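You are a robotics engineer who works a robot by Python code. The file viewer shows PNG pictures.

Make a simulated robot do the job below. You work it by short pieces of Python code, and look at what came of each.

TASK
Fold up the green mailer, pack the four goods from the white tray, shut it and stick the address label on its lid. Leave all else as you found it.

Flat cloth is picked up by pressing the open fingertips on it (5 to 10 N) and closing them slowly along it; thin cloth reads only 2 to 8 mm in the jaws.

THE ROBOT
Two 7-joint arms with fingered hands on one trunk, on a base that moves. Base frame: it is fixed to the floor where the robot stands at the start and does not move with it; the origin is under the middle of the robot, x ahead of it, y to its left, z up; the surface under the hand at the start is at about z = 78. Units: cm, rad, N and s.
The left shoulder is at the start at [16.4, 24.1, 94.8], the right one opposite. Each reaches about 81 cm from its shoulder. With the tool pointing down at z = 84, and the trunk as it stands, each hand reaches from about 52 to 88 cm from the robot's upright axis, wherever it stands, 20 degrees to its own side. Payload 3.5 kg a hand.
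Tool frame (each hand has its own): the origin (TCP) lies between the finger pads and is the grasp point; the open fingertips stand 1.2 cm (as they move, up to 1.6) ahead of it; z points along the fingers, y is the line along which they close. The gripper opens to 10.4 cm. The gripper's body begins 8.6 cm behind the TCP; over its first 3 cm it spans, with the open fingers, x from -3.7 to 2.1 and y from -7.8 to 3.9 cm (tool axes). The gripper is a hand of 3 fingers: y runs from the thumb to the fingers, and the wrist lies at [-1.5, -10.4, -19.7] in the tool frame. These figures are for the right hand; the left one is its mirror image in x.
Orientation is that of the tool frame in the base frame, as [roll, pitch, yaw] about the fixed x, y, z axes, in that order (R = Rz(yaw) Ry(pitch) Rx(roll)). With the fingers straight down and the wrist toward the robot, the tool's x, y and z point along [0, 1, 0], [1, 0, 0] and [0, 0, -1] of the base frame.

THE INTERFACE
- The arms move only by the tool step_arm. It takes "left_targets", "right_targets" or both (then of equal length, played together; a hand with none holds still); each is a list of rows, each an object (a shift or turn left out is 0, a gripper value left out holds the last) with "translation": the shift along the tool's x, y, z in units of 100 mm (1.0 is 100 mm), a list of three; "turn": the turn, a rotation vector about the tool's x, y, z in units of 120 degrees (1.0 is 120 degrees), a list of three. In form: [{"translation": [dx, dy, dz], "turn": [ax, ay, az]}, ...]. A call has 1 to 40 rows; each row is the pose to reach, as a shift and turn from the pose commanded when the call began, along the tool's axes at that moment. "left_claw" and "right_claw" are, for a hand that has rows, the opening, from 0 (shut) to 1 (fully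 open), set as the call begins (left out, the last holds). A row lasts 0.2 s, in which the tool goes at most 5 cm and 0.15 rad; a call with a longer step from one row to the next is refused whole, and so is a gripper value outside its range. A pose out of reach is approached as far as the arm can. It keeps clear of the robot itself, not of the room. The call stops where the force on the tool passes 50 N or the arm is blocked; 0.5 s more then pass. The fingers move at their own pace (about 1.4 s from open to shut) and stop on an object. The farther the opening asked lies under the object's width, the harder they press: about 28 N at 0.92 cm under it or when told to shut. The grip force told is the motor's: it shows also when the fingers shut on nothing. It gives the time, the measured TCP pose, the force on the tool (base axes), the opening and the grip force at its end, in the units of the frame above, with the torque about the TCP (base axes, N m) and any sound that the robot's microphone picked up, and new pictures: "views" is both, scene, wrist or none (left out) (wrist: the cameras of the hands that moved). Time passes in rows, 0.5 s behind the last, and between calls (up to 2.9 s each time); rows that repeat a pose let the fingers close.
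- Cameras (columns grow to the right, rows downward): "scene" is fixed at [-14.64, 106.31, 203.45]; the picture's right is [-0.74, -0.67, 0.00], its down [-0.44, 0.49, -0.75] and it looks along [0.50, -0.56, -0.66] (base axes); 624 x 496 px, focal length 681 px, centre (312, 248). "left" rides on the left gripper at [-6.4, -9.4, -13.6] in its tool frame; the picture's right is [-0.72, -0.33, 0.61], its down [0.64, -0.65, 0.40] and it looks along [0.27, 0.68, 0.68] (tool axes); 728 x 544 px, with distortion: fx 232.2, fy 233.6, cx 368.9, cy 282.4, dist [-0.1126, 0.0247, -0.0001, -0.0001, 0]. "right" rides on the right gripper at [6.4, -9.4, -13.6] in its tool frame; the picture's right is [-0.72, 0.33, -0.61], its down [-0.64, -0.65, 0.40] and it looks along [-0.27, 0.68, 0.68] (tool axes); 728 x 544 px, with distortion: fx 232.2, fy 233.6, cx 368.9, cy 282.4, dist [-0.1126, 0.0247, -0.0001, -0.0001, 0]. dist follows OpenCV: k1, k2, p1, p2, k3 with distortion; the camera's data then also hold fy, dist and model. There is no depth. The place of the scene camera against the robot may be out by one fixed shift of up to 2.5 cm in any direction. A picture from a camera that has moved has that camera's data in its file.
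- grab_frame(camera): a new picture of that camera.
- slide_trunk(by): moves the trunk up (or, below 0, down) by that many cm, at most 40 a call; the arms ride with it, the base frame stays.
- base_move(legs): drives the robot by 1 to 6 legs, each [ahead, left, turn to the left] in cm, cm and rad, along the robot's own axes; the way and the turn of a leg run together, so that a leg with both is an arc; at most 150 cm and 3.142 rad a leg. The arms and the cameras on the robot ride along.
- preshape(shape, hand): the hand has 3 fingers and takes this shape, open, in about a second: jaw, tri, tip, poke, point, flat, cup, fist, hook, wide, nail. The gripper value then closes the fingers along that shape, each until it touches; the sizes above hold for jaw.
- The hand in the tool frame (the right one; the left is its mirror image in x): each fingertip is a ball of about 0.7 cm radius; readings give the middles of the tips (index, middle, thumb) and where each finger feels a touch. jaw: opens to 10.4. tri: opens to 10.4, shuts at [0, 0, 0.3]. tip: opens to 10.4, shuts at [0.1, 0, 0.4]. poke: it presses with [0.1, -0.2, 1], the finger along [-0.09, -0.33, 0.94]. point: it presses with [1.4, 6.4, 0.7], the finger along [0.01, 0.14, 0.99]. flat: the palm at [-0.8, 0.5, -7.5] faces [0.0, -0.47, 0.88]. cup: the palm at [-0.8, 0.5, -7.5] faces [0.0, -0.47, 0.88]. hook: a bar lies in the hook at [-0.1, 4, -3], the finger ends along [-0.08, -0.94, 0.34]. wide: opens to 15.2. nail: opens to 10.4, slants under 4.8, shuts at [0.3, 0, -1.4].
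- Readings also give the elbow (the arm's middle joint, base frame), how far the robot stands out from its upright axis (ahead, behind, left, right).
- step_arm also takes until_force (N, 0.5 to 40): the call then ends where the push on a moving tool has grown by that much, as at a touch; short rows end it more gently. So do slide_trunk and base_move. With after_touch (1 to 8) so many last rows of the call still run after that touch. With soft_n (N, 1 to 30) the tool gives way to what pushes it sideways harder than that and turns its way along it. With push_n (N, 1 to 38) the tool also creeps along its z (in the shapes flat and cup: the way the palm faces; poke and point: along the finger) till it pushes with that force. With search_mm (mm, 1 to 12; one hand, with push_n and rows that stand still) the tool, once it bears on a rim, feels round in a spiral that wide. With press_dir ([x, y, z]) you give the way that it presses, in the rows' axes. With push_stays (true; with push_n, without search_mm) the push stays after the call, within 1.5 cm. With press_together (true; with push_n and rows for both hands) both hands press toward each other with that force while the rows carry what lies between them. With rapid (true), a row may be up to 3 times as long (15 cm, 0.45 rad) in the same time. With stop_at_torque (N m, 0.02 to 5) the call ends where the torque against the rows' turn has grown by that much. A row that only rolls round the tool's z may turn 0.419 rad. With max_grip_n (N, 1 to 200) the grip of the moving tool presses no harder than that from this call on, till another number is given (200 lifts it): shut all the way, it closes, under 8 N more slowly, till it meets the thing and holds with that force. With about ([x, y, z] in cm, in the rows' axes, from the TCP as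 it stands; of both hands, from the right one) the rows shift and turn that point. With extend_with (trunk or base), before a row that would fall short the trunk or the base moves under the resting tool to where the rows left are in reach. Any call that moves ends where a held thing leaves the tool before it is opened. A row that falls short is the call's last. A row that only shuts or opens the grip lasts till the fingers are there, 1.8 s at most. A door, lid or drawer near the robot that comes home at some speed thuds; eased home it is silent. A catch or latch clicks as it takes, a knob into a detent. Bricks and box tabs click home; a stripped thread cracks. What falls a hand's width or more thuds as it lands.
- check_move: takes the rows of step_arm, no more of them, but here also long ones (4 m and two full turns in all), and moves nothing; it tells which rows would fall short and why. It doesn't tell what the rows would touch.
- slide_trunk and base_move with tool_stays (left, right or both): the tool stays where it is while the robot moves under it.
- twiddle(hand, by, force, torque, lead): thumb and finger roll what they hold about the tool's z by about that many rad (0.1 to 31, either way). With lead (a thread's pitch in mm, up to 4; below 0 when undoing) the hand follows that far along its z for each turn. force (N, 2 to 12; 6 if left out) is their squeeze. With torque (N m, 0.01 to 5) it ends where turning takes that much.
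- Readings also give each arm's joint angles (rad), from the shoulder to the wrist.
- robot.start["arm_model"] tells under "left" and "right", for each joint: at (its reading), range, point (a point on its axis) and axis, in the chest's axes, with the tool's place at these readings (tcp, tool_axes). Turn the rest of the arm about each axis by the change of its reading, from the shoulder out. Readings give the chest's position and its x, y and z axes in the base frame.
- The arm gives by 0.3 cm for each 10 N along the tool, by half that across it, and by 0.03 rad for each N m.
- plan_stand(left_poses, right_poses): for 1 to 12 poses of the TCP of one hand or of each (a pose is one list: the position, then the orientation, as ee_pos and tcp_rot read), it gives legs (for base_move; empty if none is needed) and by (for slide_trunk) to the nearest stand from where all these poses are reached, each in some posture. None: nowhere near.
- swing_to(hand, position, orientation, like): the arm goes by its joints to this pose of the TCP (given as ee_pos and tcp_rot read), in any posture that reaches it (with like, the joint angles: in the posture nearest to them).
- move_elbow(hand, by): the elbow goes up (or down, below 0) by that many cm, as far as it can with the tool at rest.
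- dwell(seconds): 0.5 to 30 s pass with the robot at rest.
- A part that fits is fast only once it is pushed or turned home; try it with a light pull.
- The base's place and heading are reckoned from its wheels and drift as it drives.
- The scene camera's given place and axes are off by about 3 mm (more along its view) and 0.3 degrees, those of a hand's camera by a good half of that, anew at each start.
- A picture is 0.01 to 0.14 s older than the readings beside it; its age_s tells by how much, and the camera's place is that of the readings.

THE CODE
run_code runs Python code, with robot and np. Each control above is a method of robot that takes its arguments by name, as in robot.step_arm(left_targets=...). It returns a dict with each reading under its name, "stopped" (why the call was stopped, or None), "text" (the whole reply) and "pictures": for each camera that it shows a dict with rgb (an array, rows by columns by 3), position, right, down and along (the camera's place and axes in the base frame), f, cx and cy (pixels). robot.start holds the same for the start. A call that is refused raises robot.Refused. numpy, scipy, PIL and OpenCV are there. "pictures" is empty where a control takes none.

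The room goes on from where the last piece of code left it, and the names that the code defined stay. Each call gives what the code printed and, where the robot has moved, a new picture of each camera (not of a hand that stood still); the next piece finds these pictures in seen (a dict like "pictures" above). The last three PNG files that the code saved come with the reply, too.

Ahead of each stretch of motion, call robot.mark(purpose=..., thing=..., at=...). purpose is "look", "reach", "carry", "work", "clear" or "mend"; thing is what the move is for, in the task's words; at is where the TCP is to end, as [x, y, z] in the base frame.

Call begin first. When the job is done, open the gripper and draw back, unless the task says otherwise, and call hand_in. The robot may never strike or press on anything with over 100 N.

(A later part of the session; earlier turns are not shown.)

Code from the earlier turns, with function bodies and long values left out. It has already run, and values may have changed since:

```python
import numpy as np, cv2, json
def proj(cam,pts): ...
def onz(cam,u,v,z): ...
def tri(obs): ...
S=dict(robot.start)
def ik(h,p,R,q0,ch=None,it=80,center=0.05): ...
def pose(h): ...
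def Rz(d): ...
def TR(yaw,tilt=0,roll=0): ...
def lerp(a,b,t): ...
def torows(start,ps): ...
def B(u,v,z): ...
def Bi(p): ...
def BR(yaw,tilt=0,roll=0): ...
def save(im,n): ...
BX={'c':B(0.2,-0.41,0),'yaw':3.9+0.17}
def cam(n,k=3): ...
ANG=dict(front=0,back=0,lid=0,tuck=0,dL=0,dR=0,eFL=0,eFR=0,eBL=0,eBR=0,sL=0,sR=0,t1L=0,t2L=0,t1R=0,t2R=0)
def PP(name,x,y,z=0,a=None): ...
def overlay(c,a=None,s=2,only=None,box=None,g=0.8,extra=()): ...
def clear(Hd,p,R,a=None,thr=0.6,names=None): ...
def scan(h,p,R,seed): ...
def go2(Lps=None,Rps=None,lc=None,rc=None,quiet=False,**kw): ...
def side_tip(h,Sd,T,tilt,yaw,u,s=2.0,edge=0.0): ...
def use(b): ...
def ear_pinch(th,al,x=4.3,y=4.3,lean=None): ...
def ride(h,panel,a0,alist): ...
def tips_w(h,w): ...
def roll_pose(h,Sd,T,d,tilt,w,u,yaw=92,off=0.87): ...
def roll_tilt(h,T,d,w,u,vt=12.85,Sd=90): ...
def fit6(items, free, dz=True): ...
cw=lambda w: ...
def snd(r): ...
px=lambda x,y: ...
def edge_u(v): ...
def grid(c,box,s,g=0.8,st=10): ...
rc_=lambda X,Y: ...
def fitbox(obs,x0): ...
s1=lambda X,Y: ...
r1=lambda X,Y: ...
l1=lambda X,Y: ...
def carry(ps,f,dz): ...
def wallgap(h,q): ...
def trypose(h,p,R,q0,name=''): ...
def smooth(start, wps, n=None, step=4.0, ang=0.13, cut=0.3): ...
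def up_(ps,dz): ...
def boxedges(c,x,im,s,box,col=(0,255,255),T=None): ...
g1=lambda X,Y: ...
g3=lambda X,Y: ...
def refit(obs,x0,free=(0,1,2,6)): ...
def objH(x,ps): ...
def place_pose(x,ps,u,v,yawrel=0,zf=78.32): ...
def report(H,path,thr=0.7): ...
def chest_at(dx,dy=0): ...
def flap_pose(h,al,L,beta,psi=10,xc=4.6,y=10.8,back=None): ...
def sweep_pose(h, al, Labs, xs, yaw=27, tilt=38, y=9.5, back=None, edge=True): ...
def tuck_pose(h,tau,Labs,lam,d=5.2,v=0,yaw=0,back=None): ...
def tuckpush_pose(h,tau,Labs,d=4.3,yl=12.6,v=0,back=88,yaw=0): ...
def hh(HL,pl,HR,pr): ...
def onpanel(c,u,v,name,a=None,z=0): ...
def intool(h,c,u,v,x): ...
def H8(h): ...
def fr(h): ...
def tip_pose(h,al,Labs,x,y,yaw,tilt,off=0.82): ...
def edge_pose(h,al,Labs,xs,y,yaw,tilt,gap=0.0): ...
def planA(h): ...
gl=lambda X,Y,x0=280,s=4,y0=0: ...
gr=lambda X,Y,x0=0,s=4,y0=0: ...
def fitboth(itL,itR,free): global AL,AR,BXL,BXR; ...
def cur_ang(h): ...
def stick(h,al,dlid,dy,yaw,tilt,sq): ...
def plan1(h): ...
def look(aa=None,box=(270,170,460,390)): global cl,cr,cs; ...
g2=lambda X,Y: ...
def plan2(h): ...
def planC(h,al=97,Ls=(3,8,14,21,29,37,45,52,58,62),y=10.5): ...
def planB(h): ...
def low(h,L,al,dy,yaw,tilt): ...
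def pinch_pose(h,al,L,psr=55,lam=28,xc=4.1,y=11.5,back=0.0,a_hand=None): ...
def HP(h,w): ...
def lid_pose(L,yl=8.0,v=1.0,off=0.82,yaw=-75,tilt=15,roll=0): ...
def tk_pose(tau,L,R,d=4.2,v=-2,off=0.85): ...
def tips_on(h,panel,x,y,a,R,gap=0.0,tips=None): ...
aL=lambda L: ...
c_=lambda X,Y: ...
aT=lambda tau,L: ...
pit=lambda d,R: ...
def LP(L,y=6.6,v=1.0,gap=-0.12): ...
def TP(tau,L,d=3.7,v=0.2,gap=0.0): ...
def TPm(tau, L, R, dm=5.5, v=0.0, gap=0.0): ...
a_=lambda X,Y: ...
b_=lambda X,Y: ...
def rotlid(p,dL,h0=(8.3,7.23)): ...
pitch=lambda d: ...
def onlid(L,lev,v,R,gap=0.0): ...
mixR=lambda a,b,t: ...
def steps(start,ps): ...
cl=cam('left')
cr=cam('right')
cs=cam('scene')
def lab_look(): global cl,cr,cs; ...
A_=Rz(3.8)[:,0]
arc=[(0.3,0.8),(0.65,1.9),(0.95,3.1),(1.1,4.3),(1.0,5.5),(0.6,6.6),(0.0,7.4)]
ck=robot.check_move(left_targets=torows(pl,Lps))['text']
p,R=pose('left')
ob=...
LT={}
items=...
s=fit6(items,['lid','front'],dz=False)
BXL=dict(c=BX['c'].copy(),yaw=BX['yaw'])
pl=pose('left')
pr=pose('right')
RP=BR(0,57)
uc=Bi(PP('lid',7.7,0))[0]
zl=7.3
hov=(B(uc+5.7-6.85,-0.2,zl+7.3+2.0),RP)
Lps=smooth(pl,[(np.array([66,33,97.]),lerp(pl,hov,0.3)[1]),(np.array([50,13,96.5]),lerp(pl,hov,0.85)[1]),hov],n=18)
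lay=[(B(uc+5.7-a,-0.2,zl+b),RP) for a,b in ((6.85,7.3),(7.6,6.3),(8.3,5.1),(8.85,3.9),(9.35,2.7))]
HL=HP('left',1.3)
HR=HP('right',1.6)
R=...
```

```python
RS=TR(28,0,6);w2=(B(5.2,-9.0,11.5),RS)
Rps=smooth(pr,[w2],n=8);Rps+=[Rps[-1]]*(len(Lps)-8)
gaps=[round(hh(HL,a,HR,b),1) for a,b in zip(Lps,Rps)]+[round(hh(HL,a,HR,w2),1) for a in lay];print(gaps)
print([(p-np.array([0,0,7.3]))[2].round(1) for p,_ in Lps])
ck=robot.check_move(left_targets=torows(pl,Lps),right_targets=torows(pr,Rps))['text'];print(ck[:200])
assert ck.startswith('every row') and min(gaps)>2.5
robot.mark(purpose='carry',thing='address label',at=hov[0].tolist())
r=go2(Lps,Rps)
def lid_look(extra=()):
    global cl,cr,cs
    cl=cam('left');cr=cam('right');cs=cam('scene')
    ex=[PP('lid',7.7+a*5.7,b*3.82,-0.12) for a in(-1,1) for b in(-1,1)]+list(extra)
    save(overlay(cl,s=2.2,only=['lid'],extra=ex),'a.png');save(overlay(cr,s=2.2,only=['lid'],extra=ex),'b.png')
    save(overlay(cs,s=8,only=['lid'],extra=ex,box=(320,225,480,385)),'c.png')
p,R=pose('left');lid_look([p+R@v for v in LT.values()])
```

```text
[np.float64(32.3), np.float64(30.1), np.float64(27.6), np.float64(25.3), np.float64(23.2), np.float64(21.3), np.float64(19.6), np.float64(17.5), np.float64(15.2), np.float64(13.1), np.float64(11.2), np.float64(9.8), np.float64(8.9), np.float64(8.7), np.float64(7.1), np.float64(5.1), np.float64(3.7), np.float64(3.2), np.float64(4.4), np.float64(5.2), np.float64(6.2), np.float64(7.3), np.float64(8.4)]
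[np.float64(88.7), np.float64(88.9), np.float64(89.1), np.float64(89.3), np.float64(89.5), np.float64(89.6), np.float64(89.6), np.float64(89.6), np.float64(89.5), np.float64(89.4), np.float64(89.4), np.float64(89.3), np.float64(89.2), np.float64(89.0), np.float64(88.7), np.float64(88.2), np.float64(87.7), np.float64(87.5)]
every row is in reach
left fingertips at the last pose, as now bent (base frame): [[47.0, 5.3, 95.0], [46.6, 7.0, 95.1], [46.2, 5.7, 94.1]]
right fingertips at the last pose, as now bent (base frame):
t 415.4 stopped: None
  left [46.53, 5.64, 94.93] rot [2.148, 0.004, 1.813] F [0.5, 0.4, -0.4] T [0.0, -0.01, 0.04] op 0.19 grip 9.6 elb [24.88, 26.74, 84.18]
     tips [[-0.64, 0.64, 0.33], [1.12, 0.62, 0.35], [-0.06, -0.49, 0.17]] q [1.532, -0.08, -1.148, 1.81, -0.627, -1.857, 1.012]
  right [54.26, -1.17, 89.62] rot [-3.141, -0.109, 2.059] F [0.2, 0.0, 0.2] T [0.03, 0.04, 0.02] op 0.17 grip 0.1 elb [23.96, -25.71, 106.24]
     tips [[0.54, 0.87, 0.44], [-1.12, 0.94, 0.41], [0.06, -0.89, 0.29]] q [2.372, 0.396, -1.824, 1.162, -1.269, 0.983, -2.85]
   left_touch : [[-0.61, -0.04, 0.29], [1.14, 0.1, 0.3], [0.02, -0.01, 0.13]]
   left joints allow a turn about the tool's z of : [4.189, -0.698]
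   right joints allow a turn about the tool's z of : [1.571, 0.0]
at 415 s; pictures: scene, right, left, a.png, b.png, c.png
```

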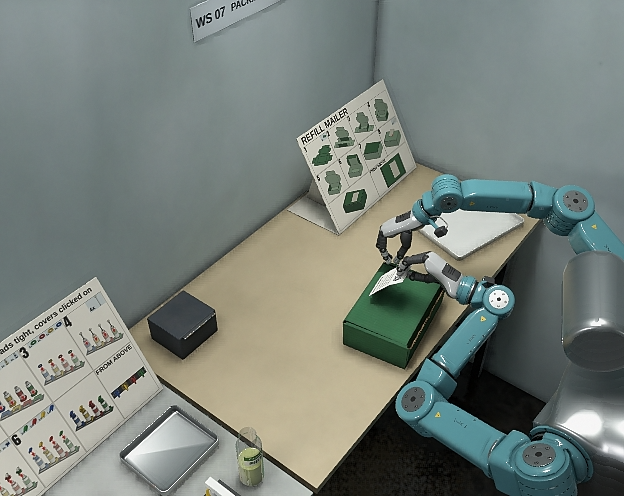

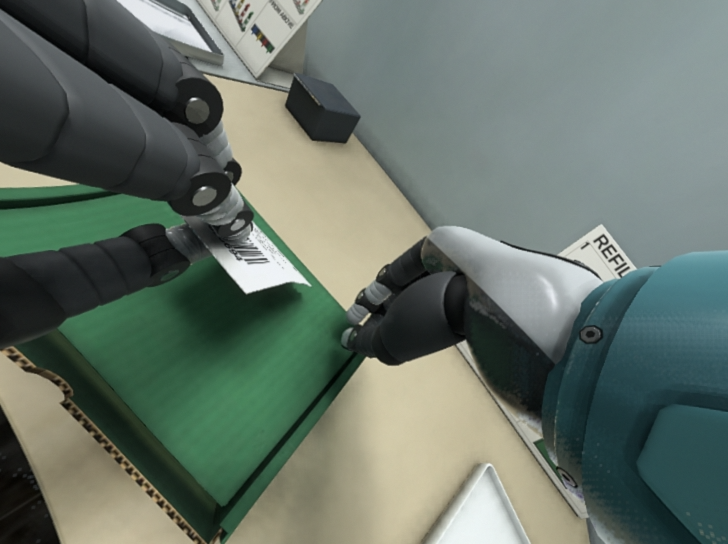

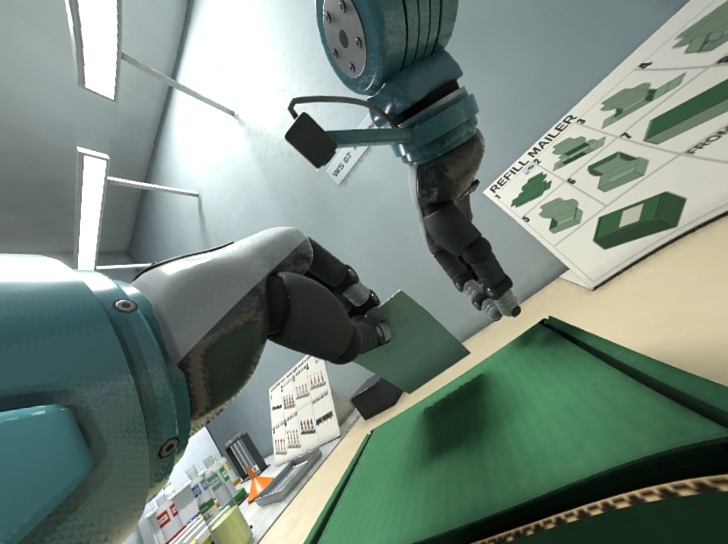

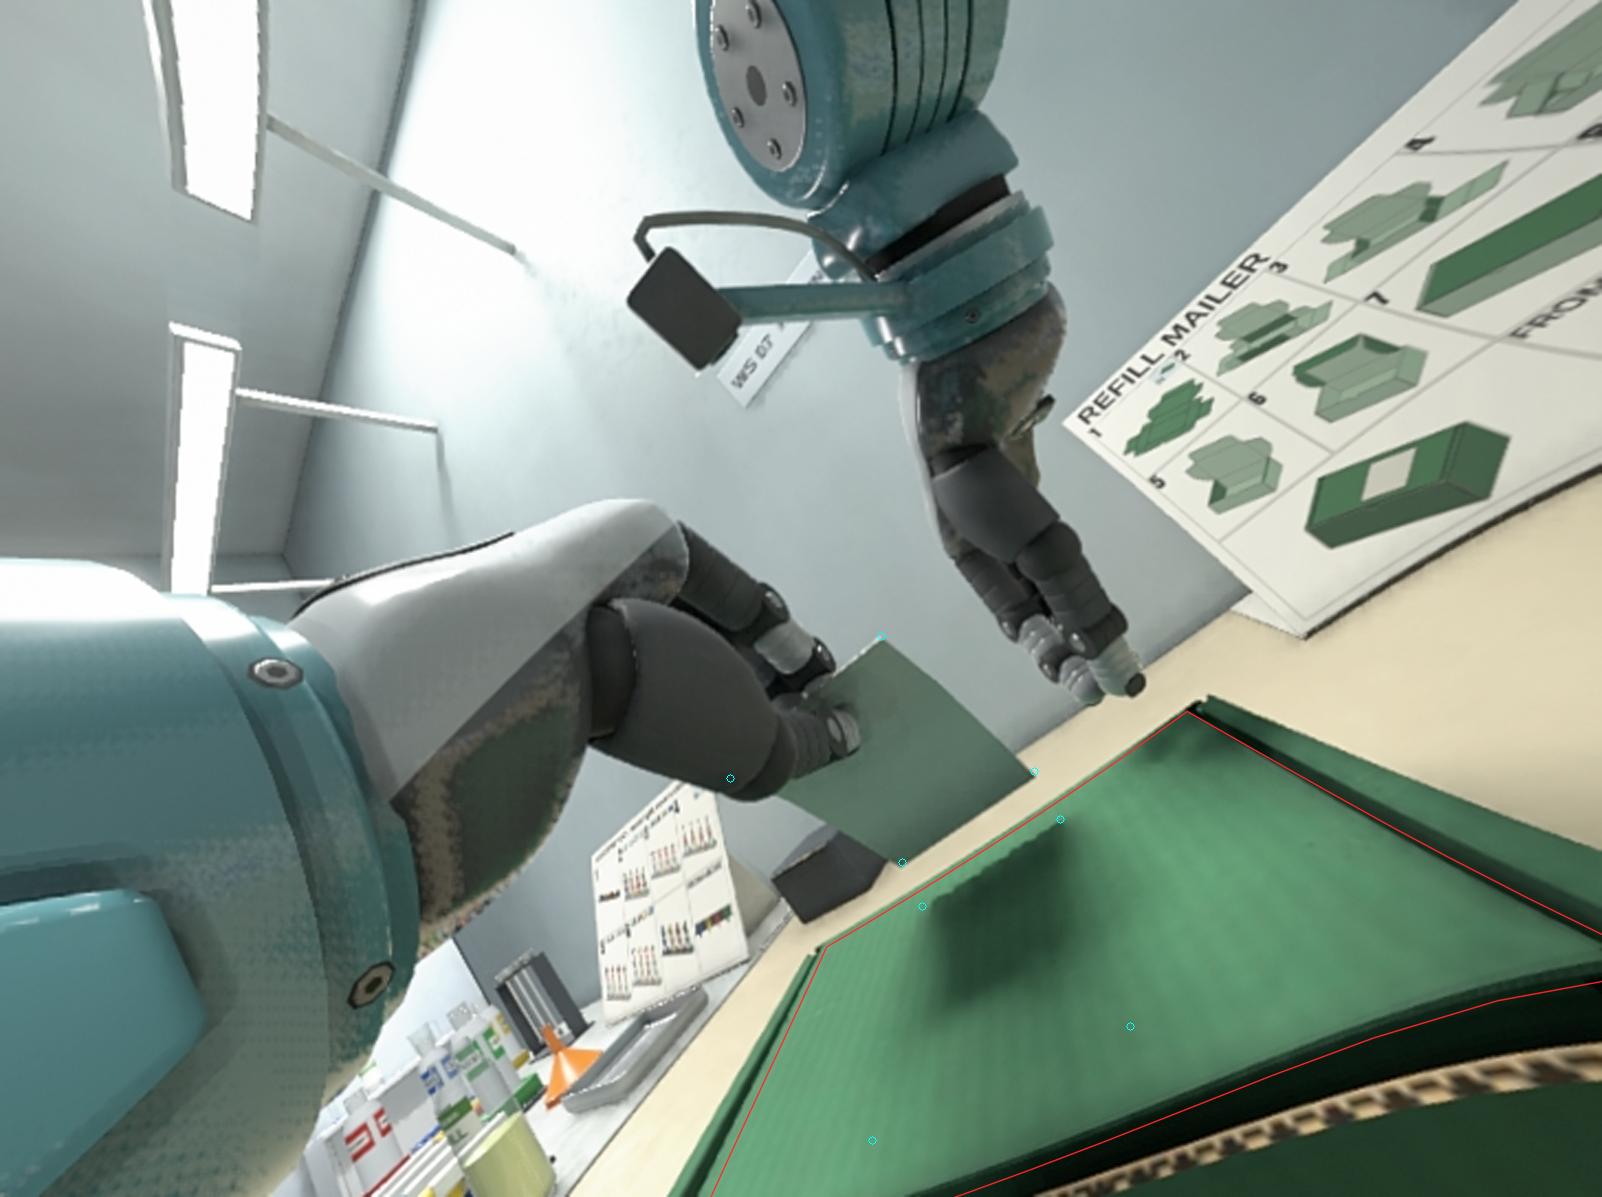

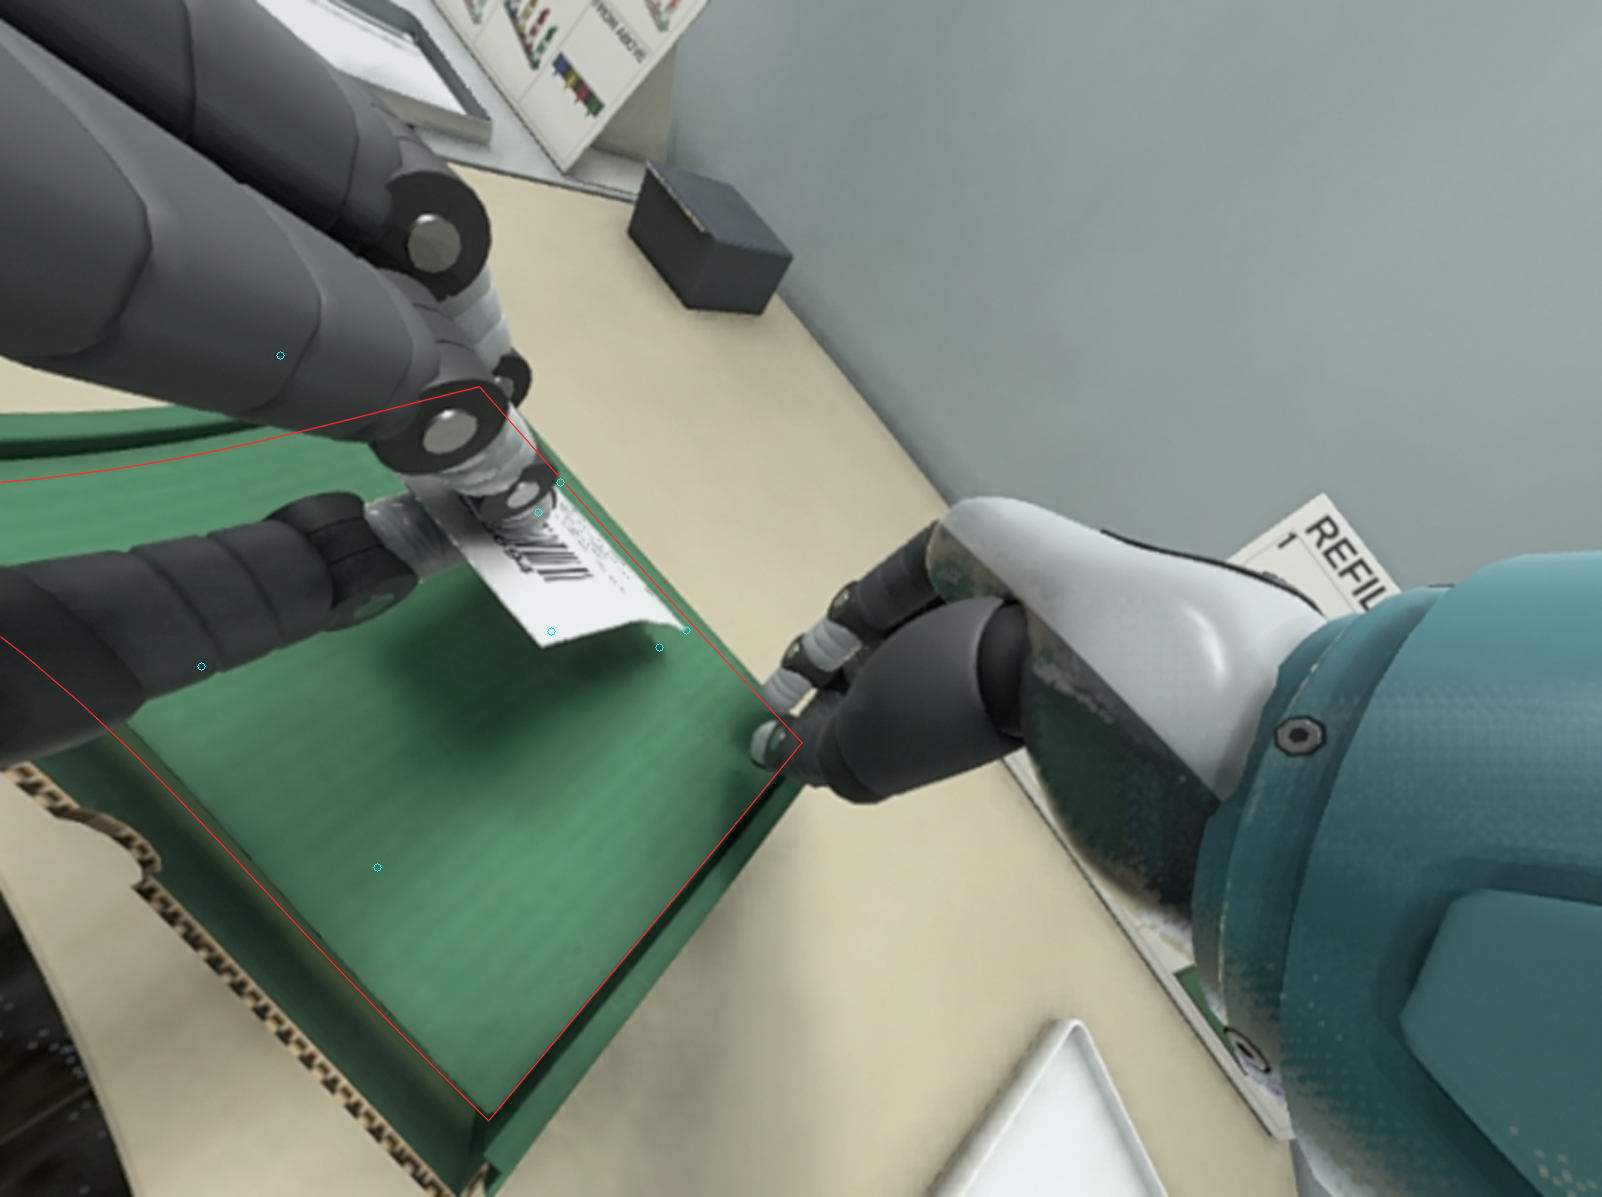

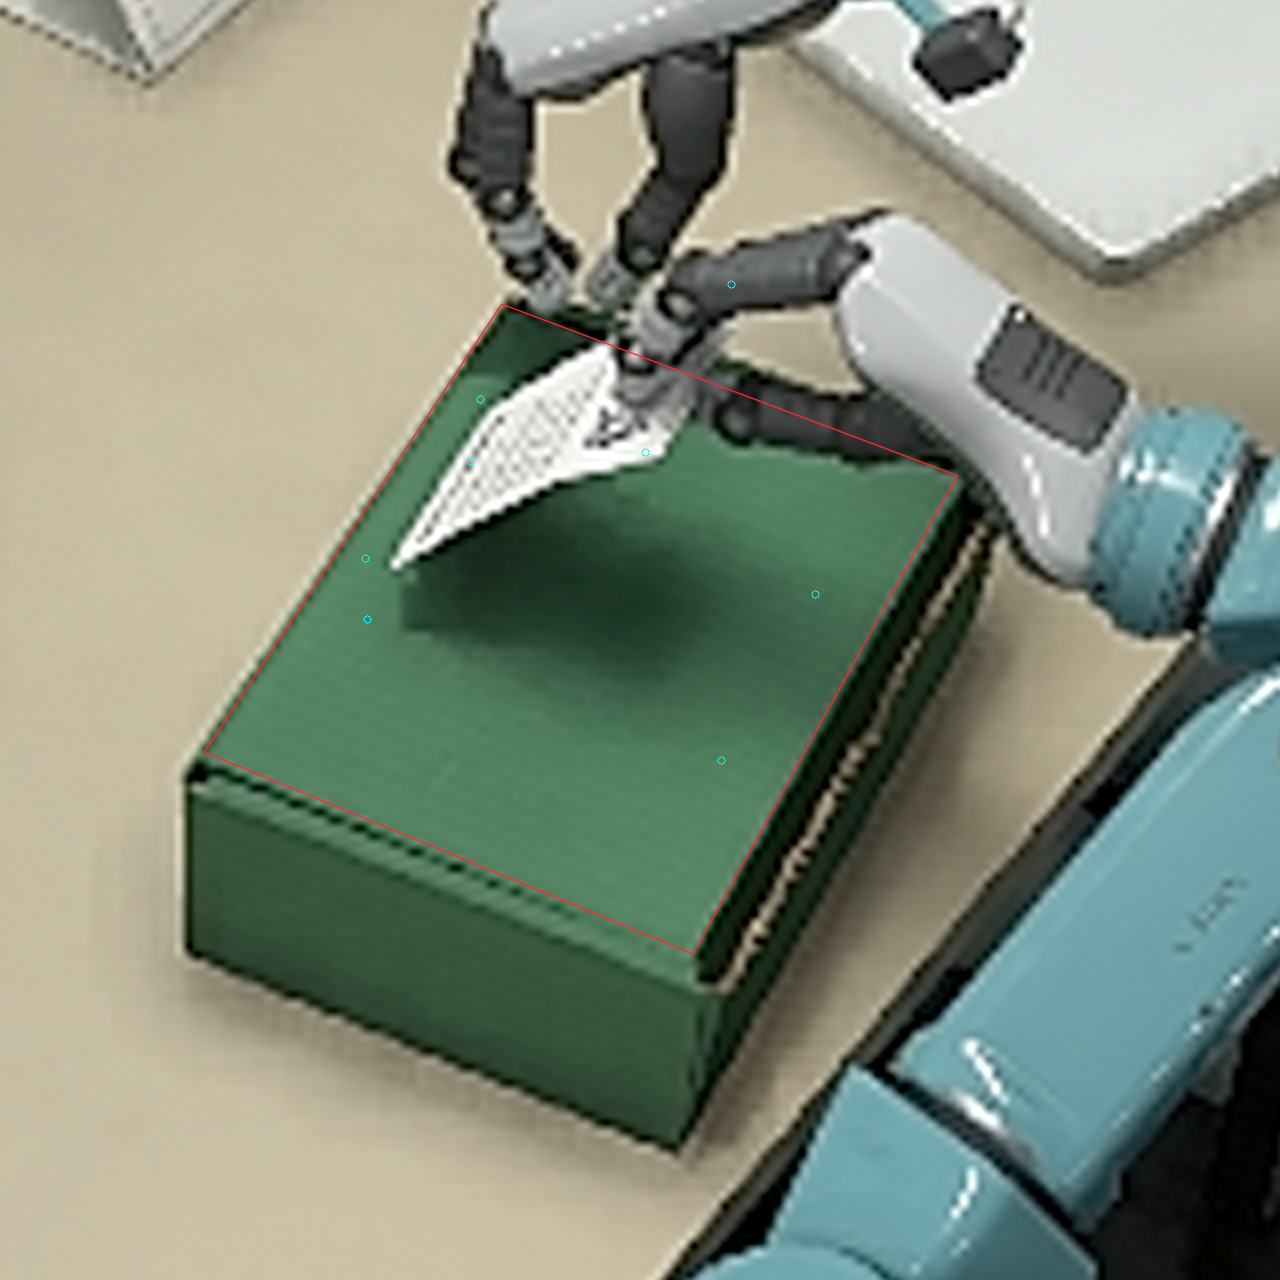

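```python
p,R=pose('left');use(BXL)
ob={'FR':[(cl,469.5,351.3),(cr,311.3,285.9),(cs,381.1,275.8)],'FL':[(cl,409.5,393),(cs,368.6,295.6)],'NR':[(cl,400.5,290.5),(cr,245.9,293.6)]}
print('TCP',Bi(p).round(2),'yaw',np.degrees(S['left_tcp_rot'][2])-90-BX['yaw'])
Q={}
for k,o in ob.items():
    q,e=tri(o);Q[k]=q;print(k,Bi(q).round(2),np.round(e,2),'rel',(Bi(q)-Bi(p)).round(2))
    if len(o)==3:
        for i,j in((0,1),(0,2),(1,2)): print('   ',i,j,Bi(tri([o[i],o[j]])[0]).round(2))
print('NL',Bi(onz(cs,402.6,281.4,Q['NR'][2])).round(2))
print('shadow',Bi(onz(cs,320+403/8-.5,225+628/8-.5,85.45)).round(2),Bi(onz(cl,930/2.2,903/2.2,85.45)).round(2),Bi(onz(cl,1063/2.2,822/2.2,85.45)).round(2))
print('lid corners from left cam',[Bi(onz(cl,u/2.2,v/2.2,85.5)).round(2) for u,v in((828,944),(1187,712))])
```

```text
TCP [-0.45 -0.59 16.73] yaw -0.08740997427504915
FR [ 5.97 -4.19  9.54] [0.01 0.23 0.24] rel [ 6.41 -3.6  -7.19]
    0 1 [ 6.28 -4.19  9.46]
    0 2 [ 5.79 -4.15  9.52]
    1 2 [ 5.97 -4.2   9.52]
FL [5.8  3.3  9.37] [0.14 0.14] rel [ 6.25  3.88 -7.36]
NR [-1.45 -4.21 17.46] [0.05 0.05] rel [-1.   -3.62  0.73]
NL [-2.12  3.22 17.46]
shadow [5.17 3.63 7.25] [5.99 3.28 7.25] [ 5.71 -3.92  7.25]
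lid corners from left cam [array([ 8.15, 10.63,  7.3 ]), array([  7.84, -10.83,   7.3 ])]
at 415 s; pictures: none, as the robot has not moved
```

```python
pl=pose('left');ue=6.15;vv=-0.15;zl=7.3
lay=[(B(ue-a,vv,zl+b),RP) for a,b in ((6.35,8.7),(6.35,7.8),(6.5,7.1),(7.25,6.35),(8.0,5.35),(8.6,4.3),(9.0,3.3),(9.2,2.8))]
print(steps(pl,lay),[round(hh(HL,a,HR,pose('right')),1) for a in lay],clear(HL,*lay[-1],thr=2.5,names=['lid','front']))
ck=robot.check_move(left_targets=torows(pl,lay))['text'];print(ck[:60]);assert ck.startswith('every row')
robot.mark(purpose='carry',thing='address label',at=lay[-1][0].tolist())
r=go2(lay,None)
lid_look()
```

```text
(np.float64(1.25), 0.004) [np.float64(3.6), np.float64(4.1), np.float64(4.6), np.float64(5.2), np.float64(6.1), np.float64(7.0), np.float64(7.9), np.float64(8.4)] {'thumb/lid': 1.7, 'thumb/front': 1.8}
every row is in reach
left fingertips at the last pose, as n
t 417.5 stopped: None
  left [43.73, 5.57, 88.05] rot [2.141, -0.008, 1.812] F [-0.1, 0.3, -0.4] T [-0.02, -0.02, -0.02] op 0.19 grip 9.9 elb [23.87, 28.03, 81.24]
     tips [[-0.64, 0.64, 0.33], [1.12, 0.62, 0.35], [-0.06, -0.49, 0.17]] q [1.442, -0.024, -1.33, 1.864, -0.695, -1.927, 1.143]
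   left_touch : [[-0.55, 0.08, 0.26], [1.01, 0.14, 0.24], [-0.01, -0.04, 0.24]]
   left joints allow a turn about the tool's z of : [4.538, -0.698]
at 418 s; pictures: scene, left, a.png, b.png, c.png
```

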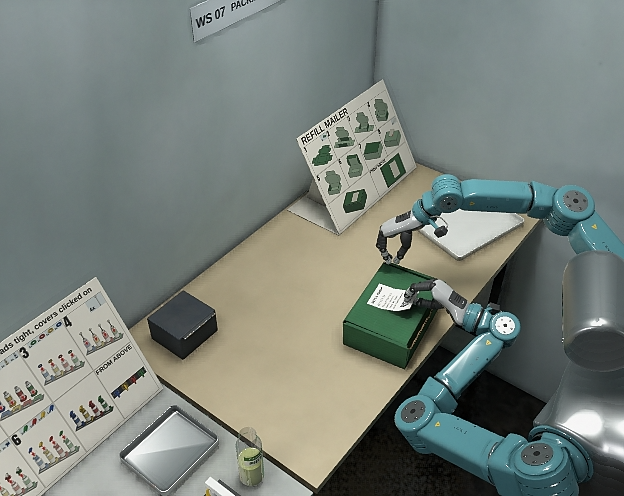

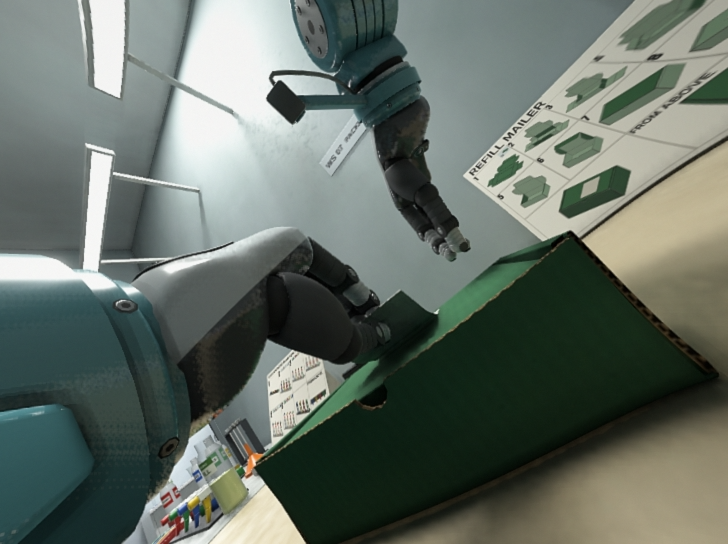

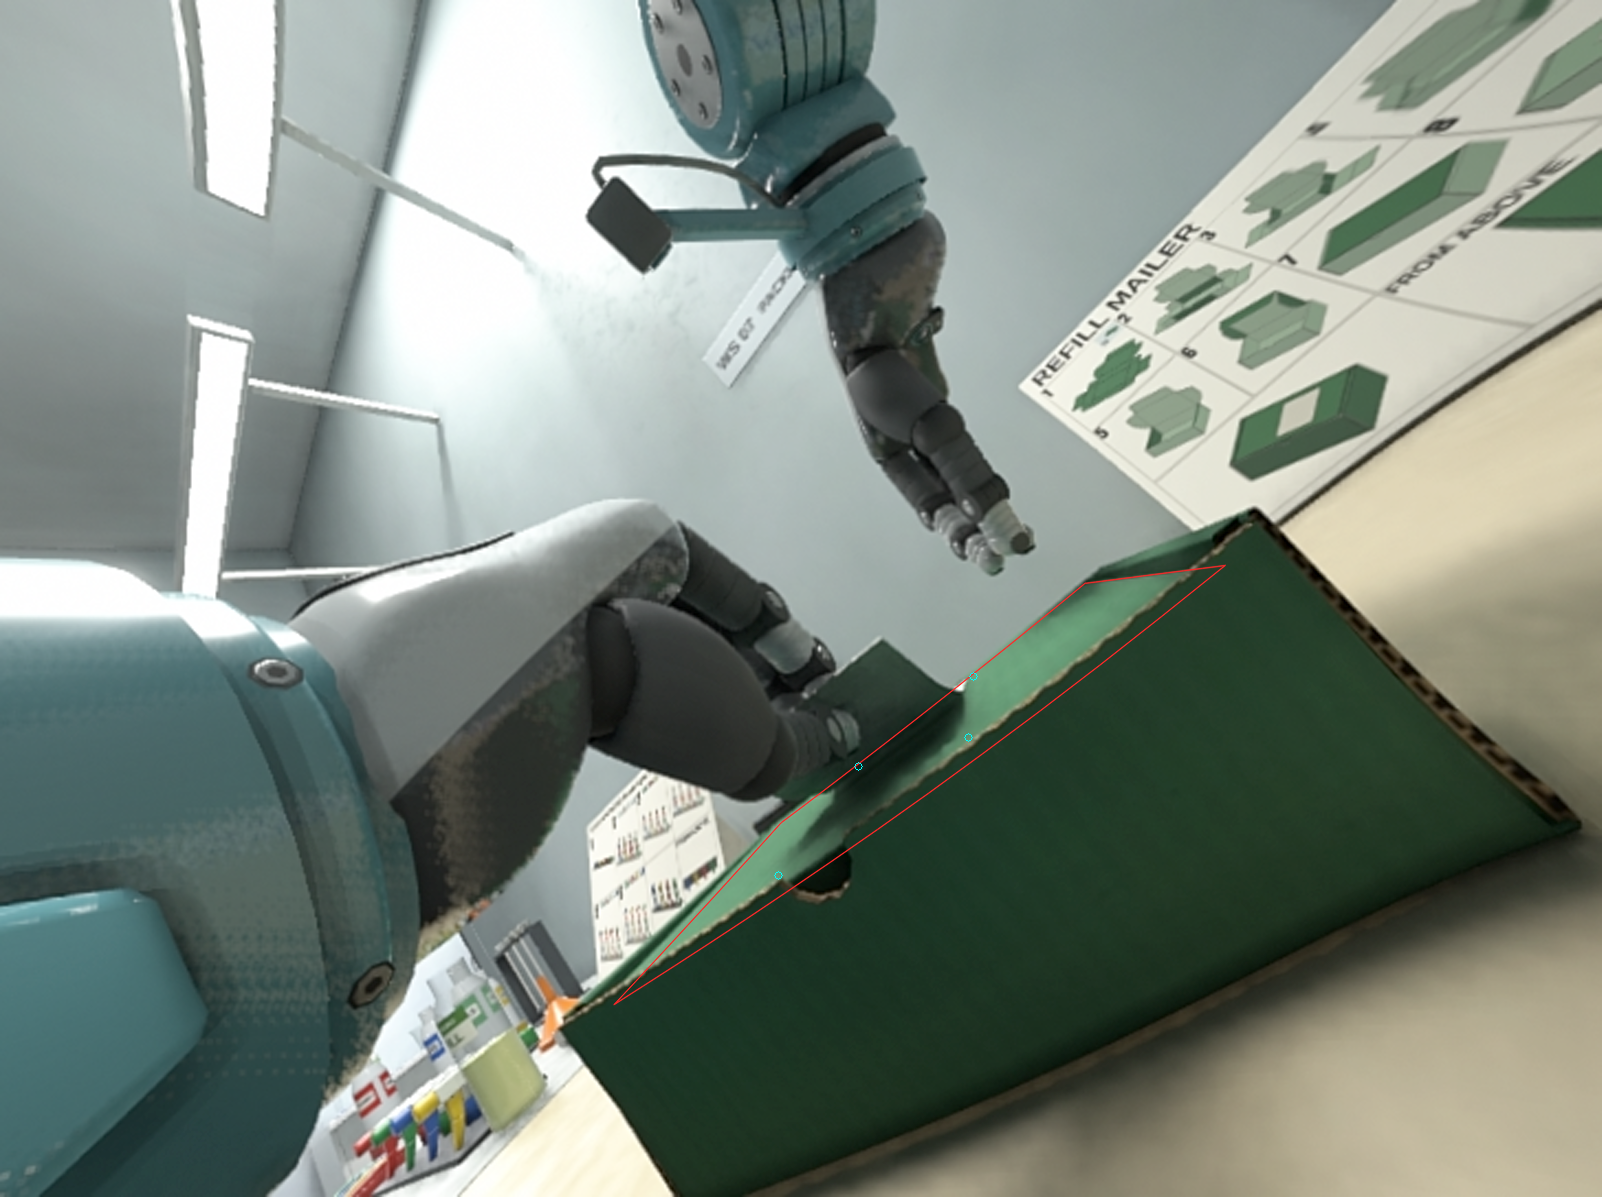

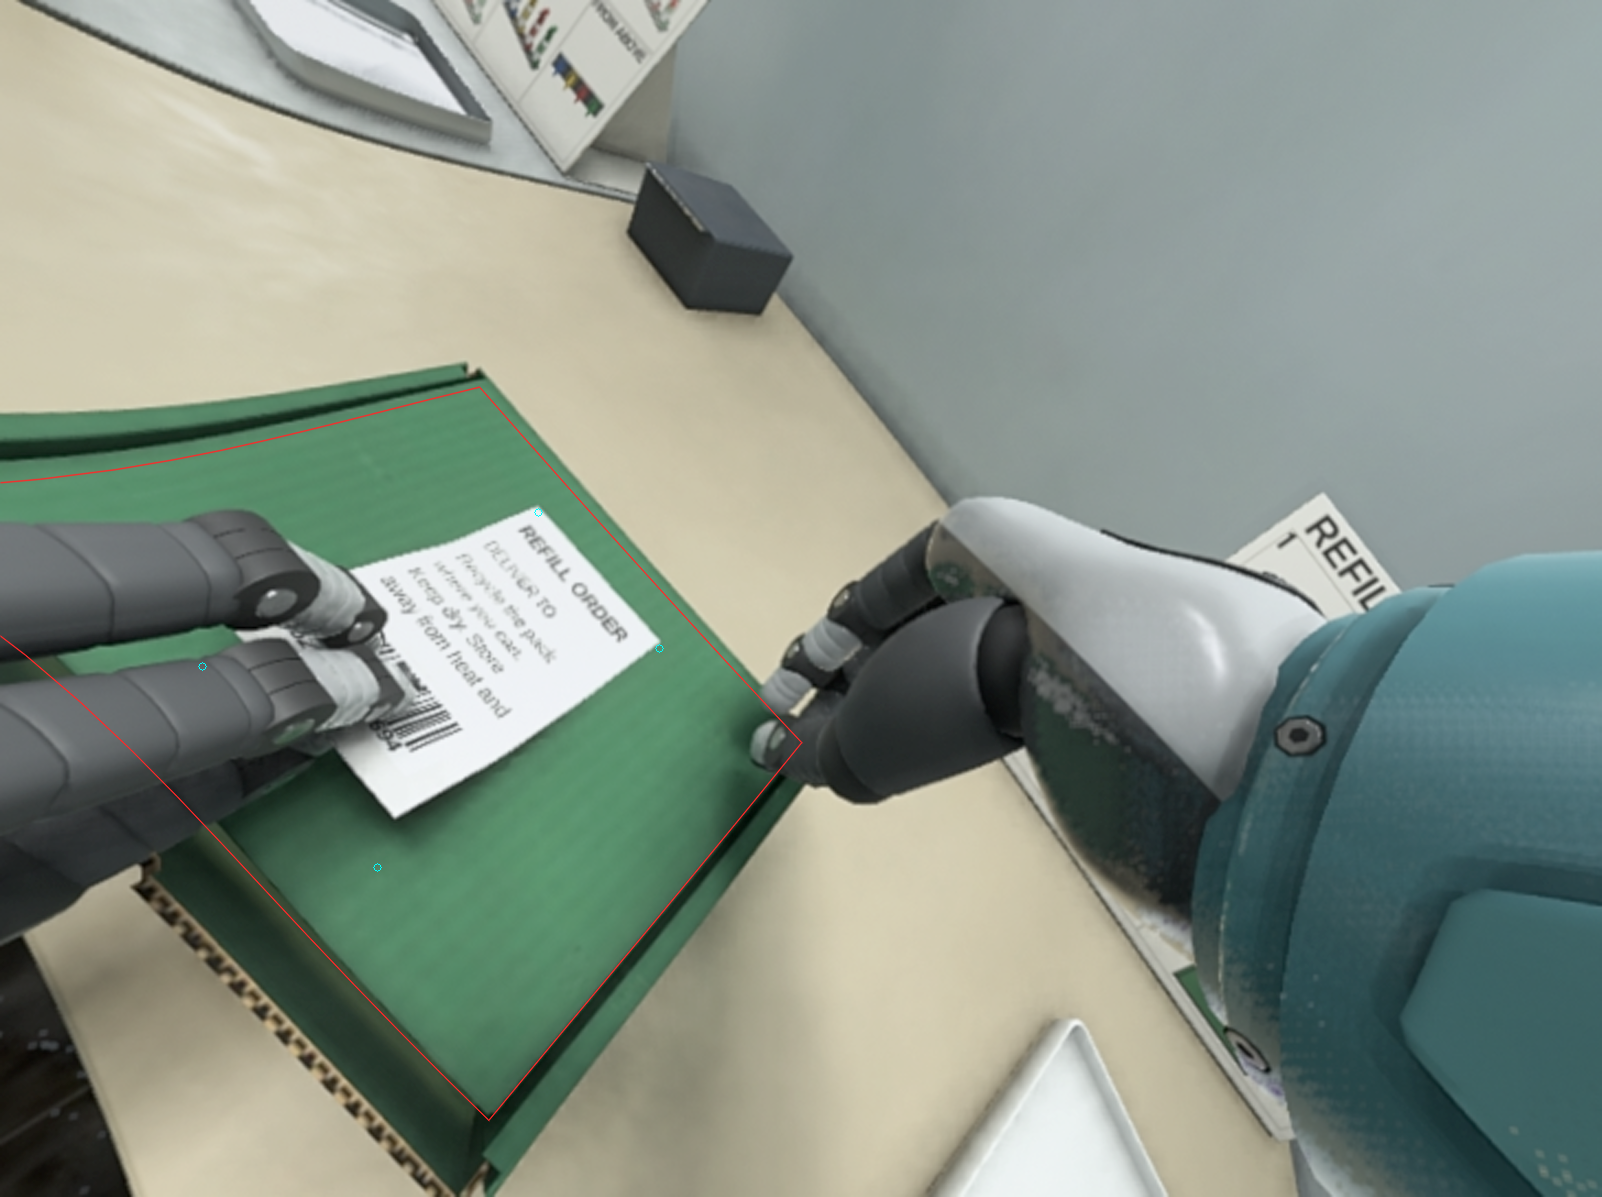

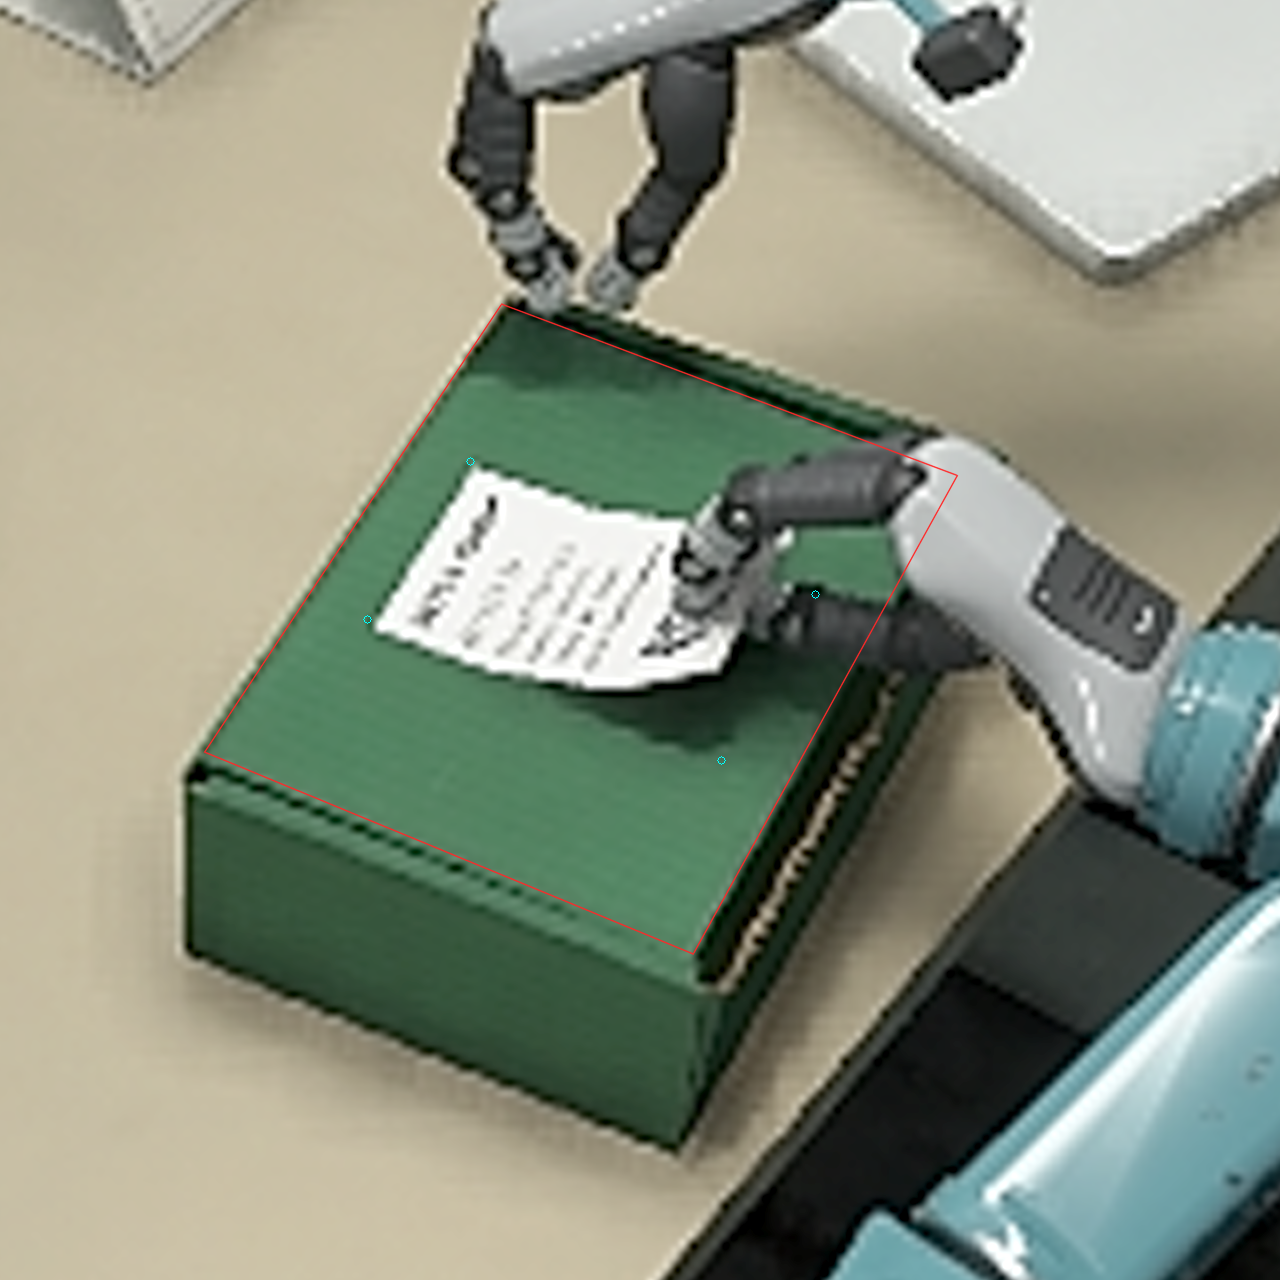

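```python
pr=pose('right');pl=pose('left');RS=TR(25,0,3)
Rps=smooth(pr,[(B(4.9,-2.5,11.2),RS),(B(4.7,0.0,9.5),RS)],n=7)
dn=[(B(4.7,0.1,z),RS) for z in (9.0,8.6,8.3,8.0,7.7)]
print(steps(pr,Rps),[round(hh(HL,pl,HR,b),1) for b in Rps+dn])
ck=robot.check_move(right_targets=torows(pr,Rps+dn))['text'];print(ck[:60]);assert ck.startswith('every row')
robot.mark(purpose='reach',thing='address label',at=dn[2][0].tolist())
r=go2(None,Rps,quiet=True)
robot.mark(purpose='work',thing='address label',at=dn[2][0].tolist())
r=go2(None,dn,until_force=5)
print(Bi(pose('right')[0]).round(2))
lid_look()
```

```text
(np.float64(1.76), 0.019) [np.float64(8.2), np.float64(7.4), np.float64(6.2), np.float64(5.0), np.float64(4.1), np.float64(3.6), np.float64(3.4), np.float64(3.2), np.float64(3.1), np.float64(3.0), np.float64(2.9), np.float64(2.8)]
every row is in reach
right fingertips at the last pose, as 
t 420.9 stopped: stopped in row 5 (right hand): the force on the tool changed by as much as was asked; the commanded pose now lies on the row's line, as far along as the tool got
  right [51.19, 7.54, 86.84] rot [3.136, -0.053, 2.007] F [0.3, -0.8, 1.8] T [-0.02, 0.0, -0.01] op 0.16 grip 0.0 elb [24.89, -20.33, 107.87]
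     tips [[0.54, 0.87, 0.44], [-1.11, 0.81, 0.4], [0.06, -0.89, 0.29]] q [2.402, 0.222, -1.929, 1.286, -1.438, 0.894, -2.464]
   left_touch : [[-0.64, 0.1, 0.22], [1.09, 0.09, 0.3], [0.11, -0.02, 0.22]]
   right_touch : [None, [-1.46, 0.54, 1.23], None]
   right joints allow a turn about the tool's z of : [1.396, -0.349]
   stopped in row 5 (right hand) : the force on the tool changed by as much as was asked; the commanded pose now lies on the row's line, as far along as the tool got
[4.54 0.13 8.64]
at 421 s; pictures: scene, right, a.png, b.png, c.png
```

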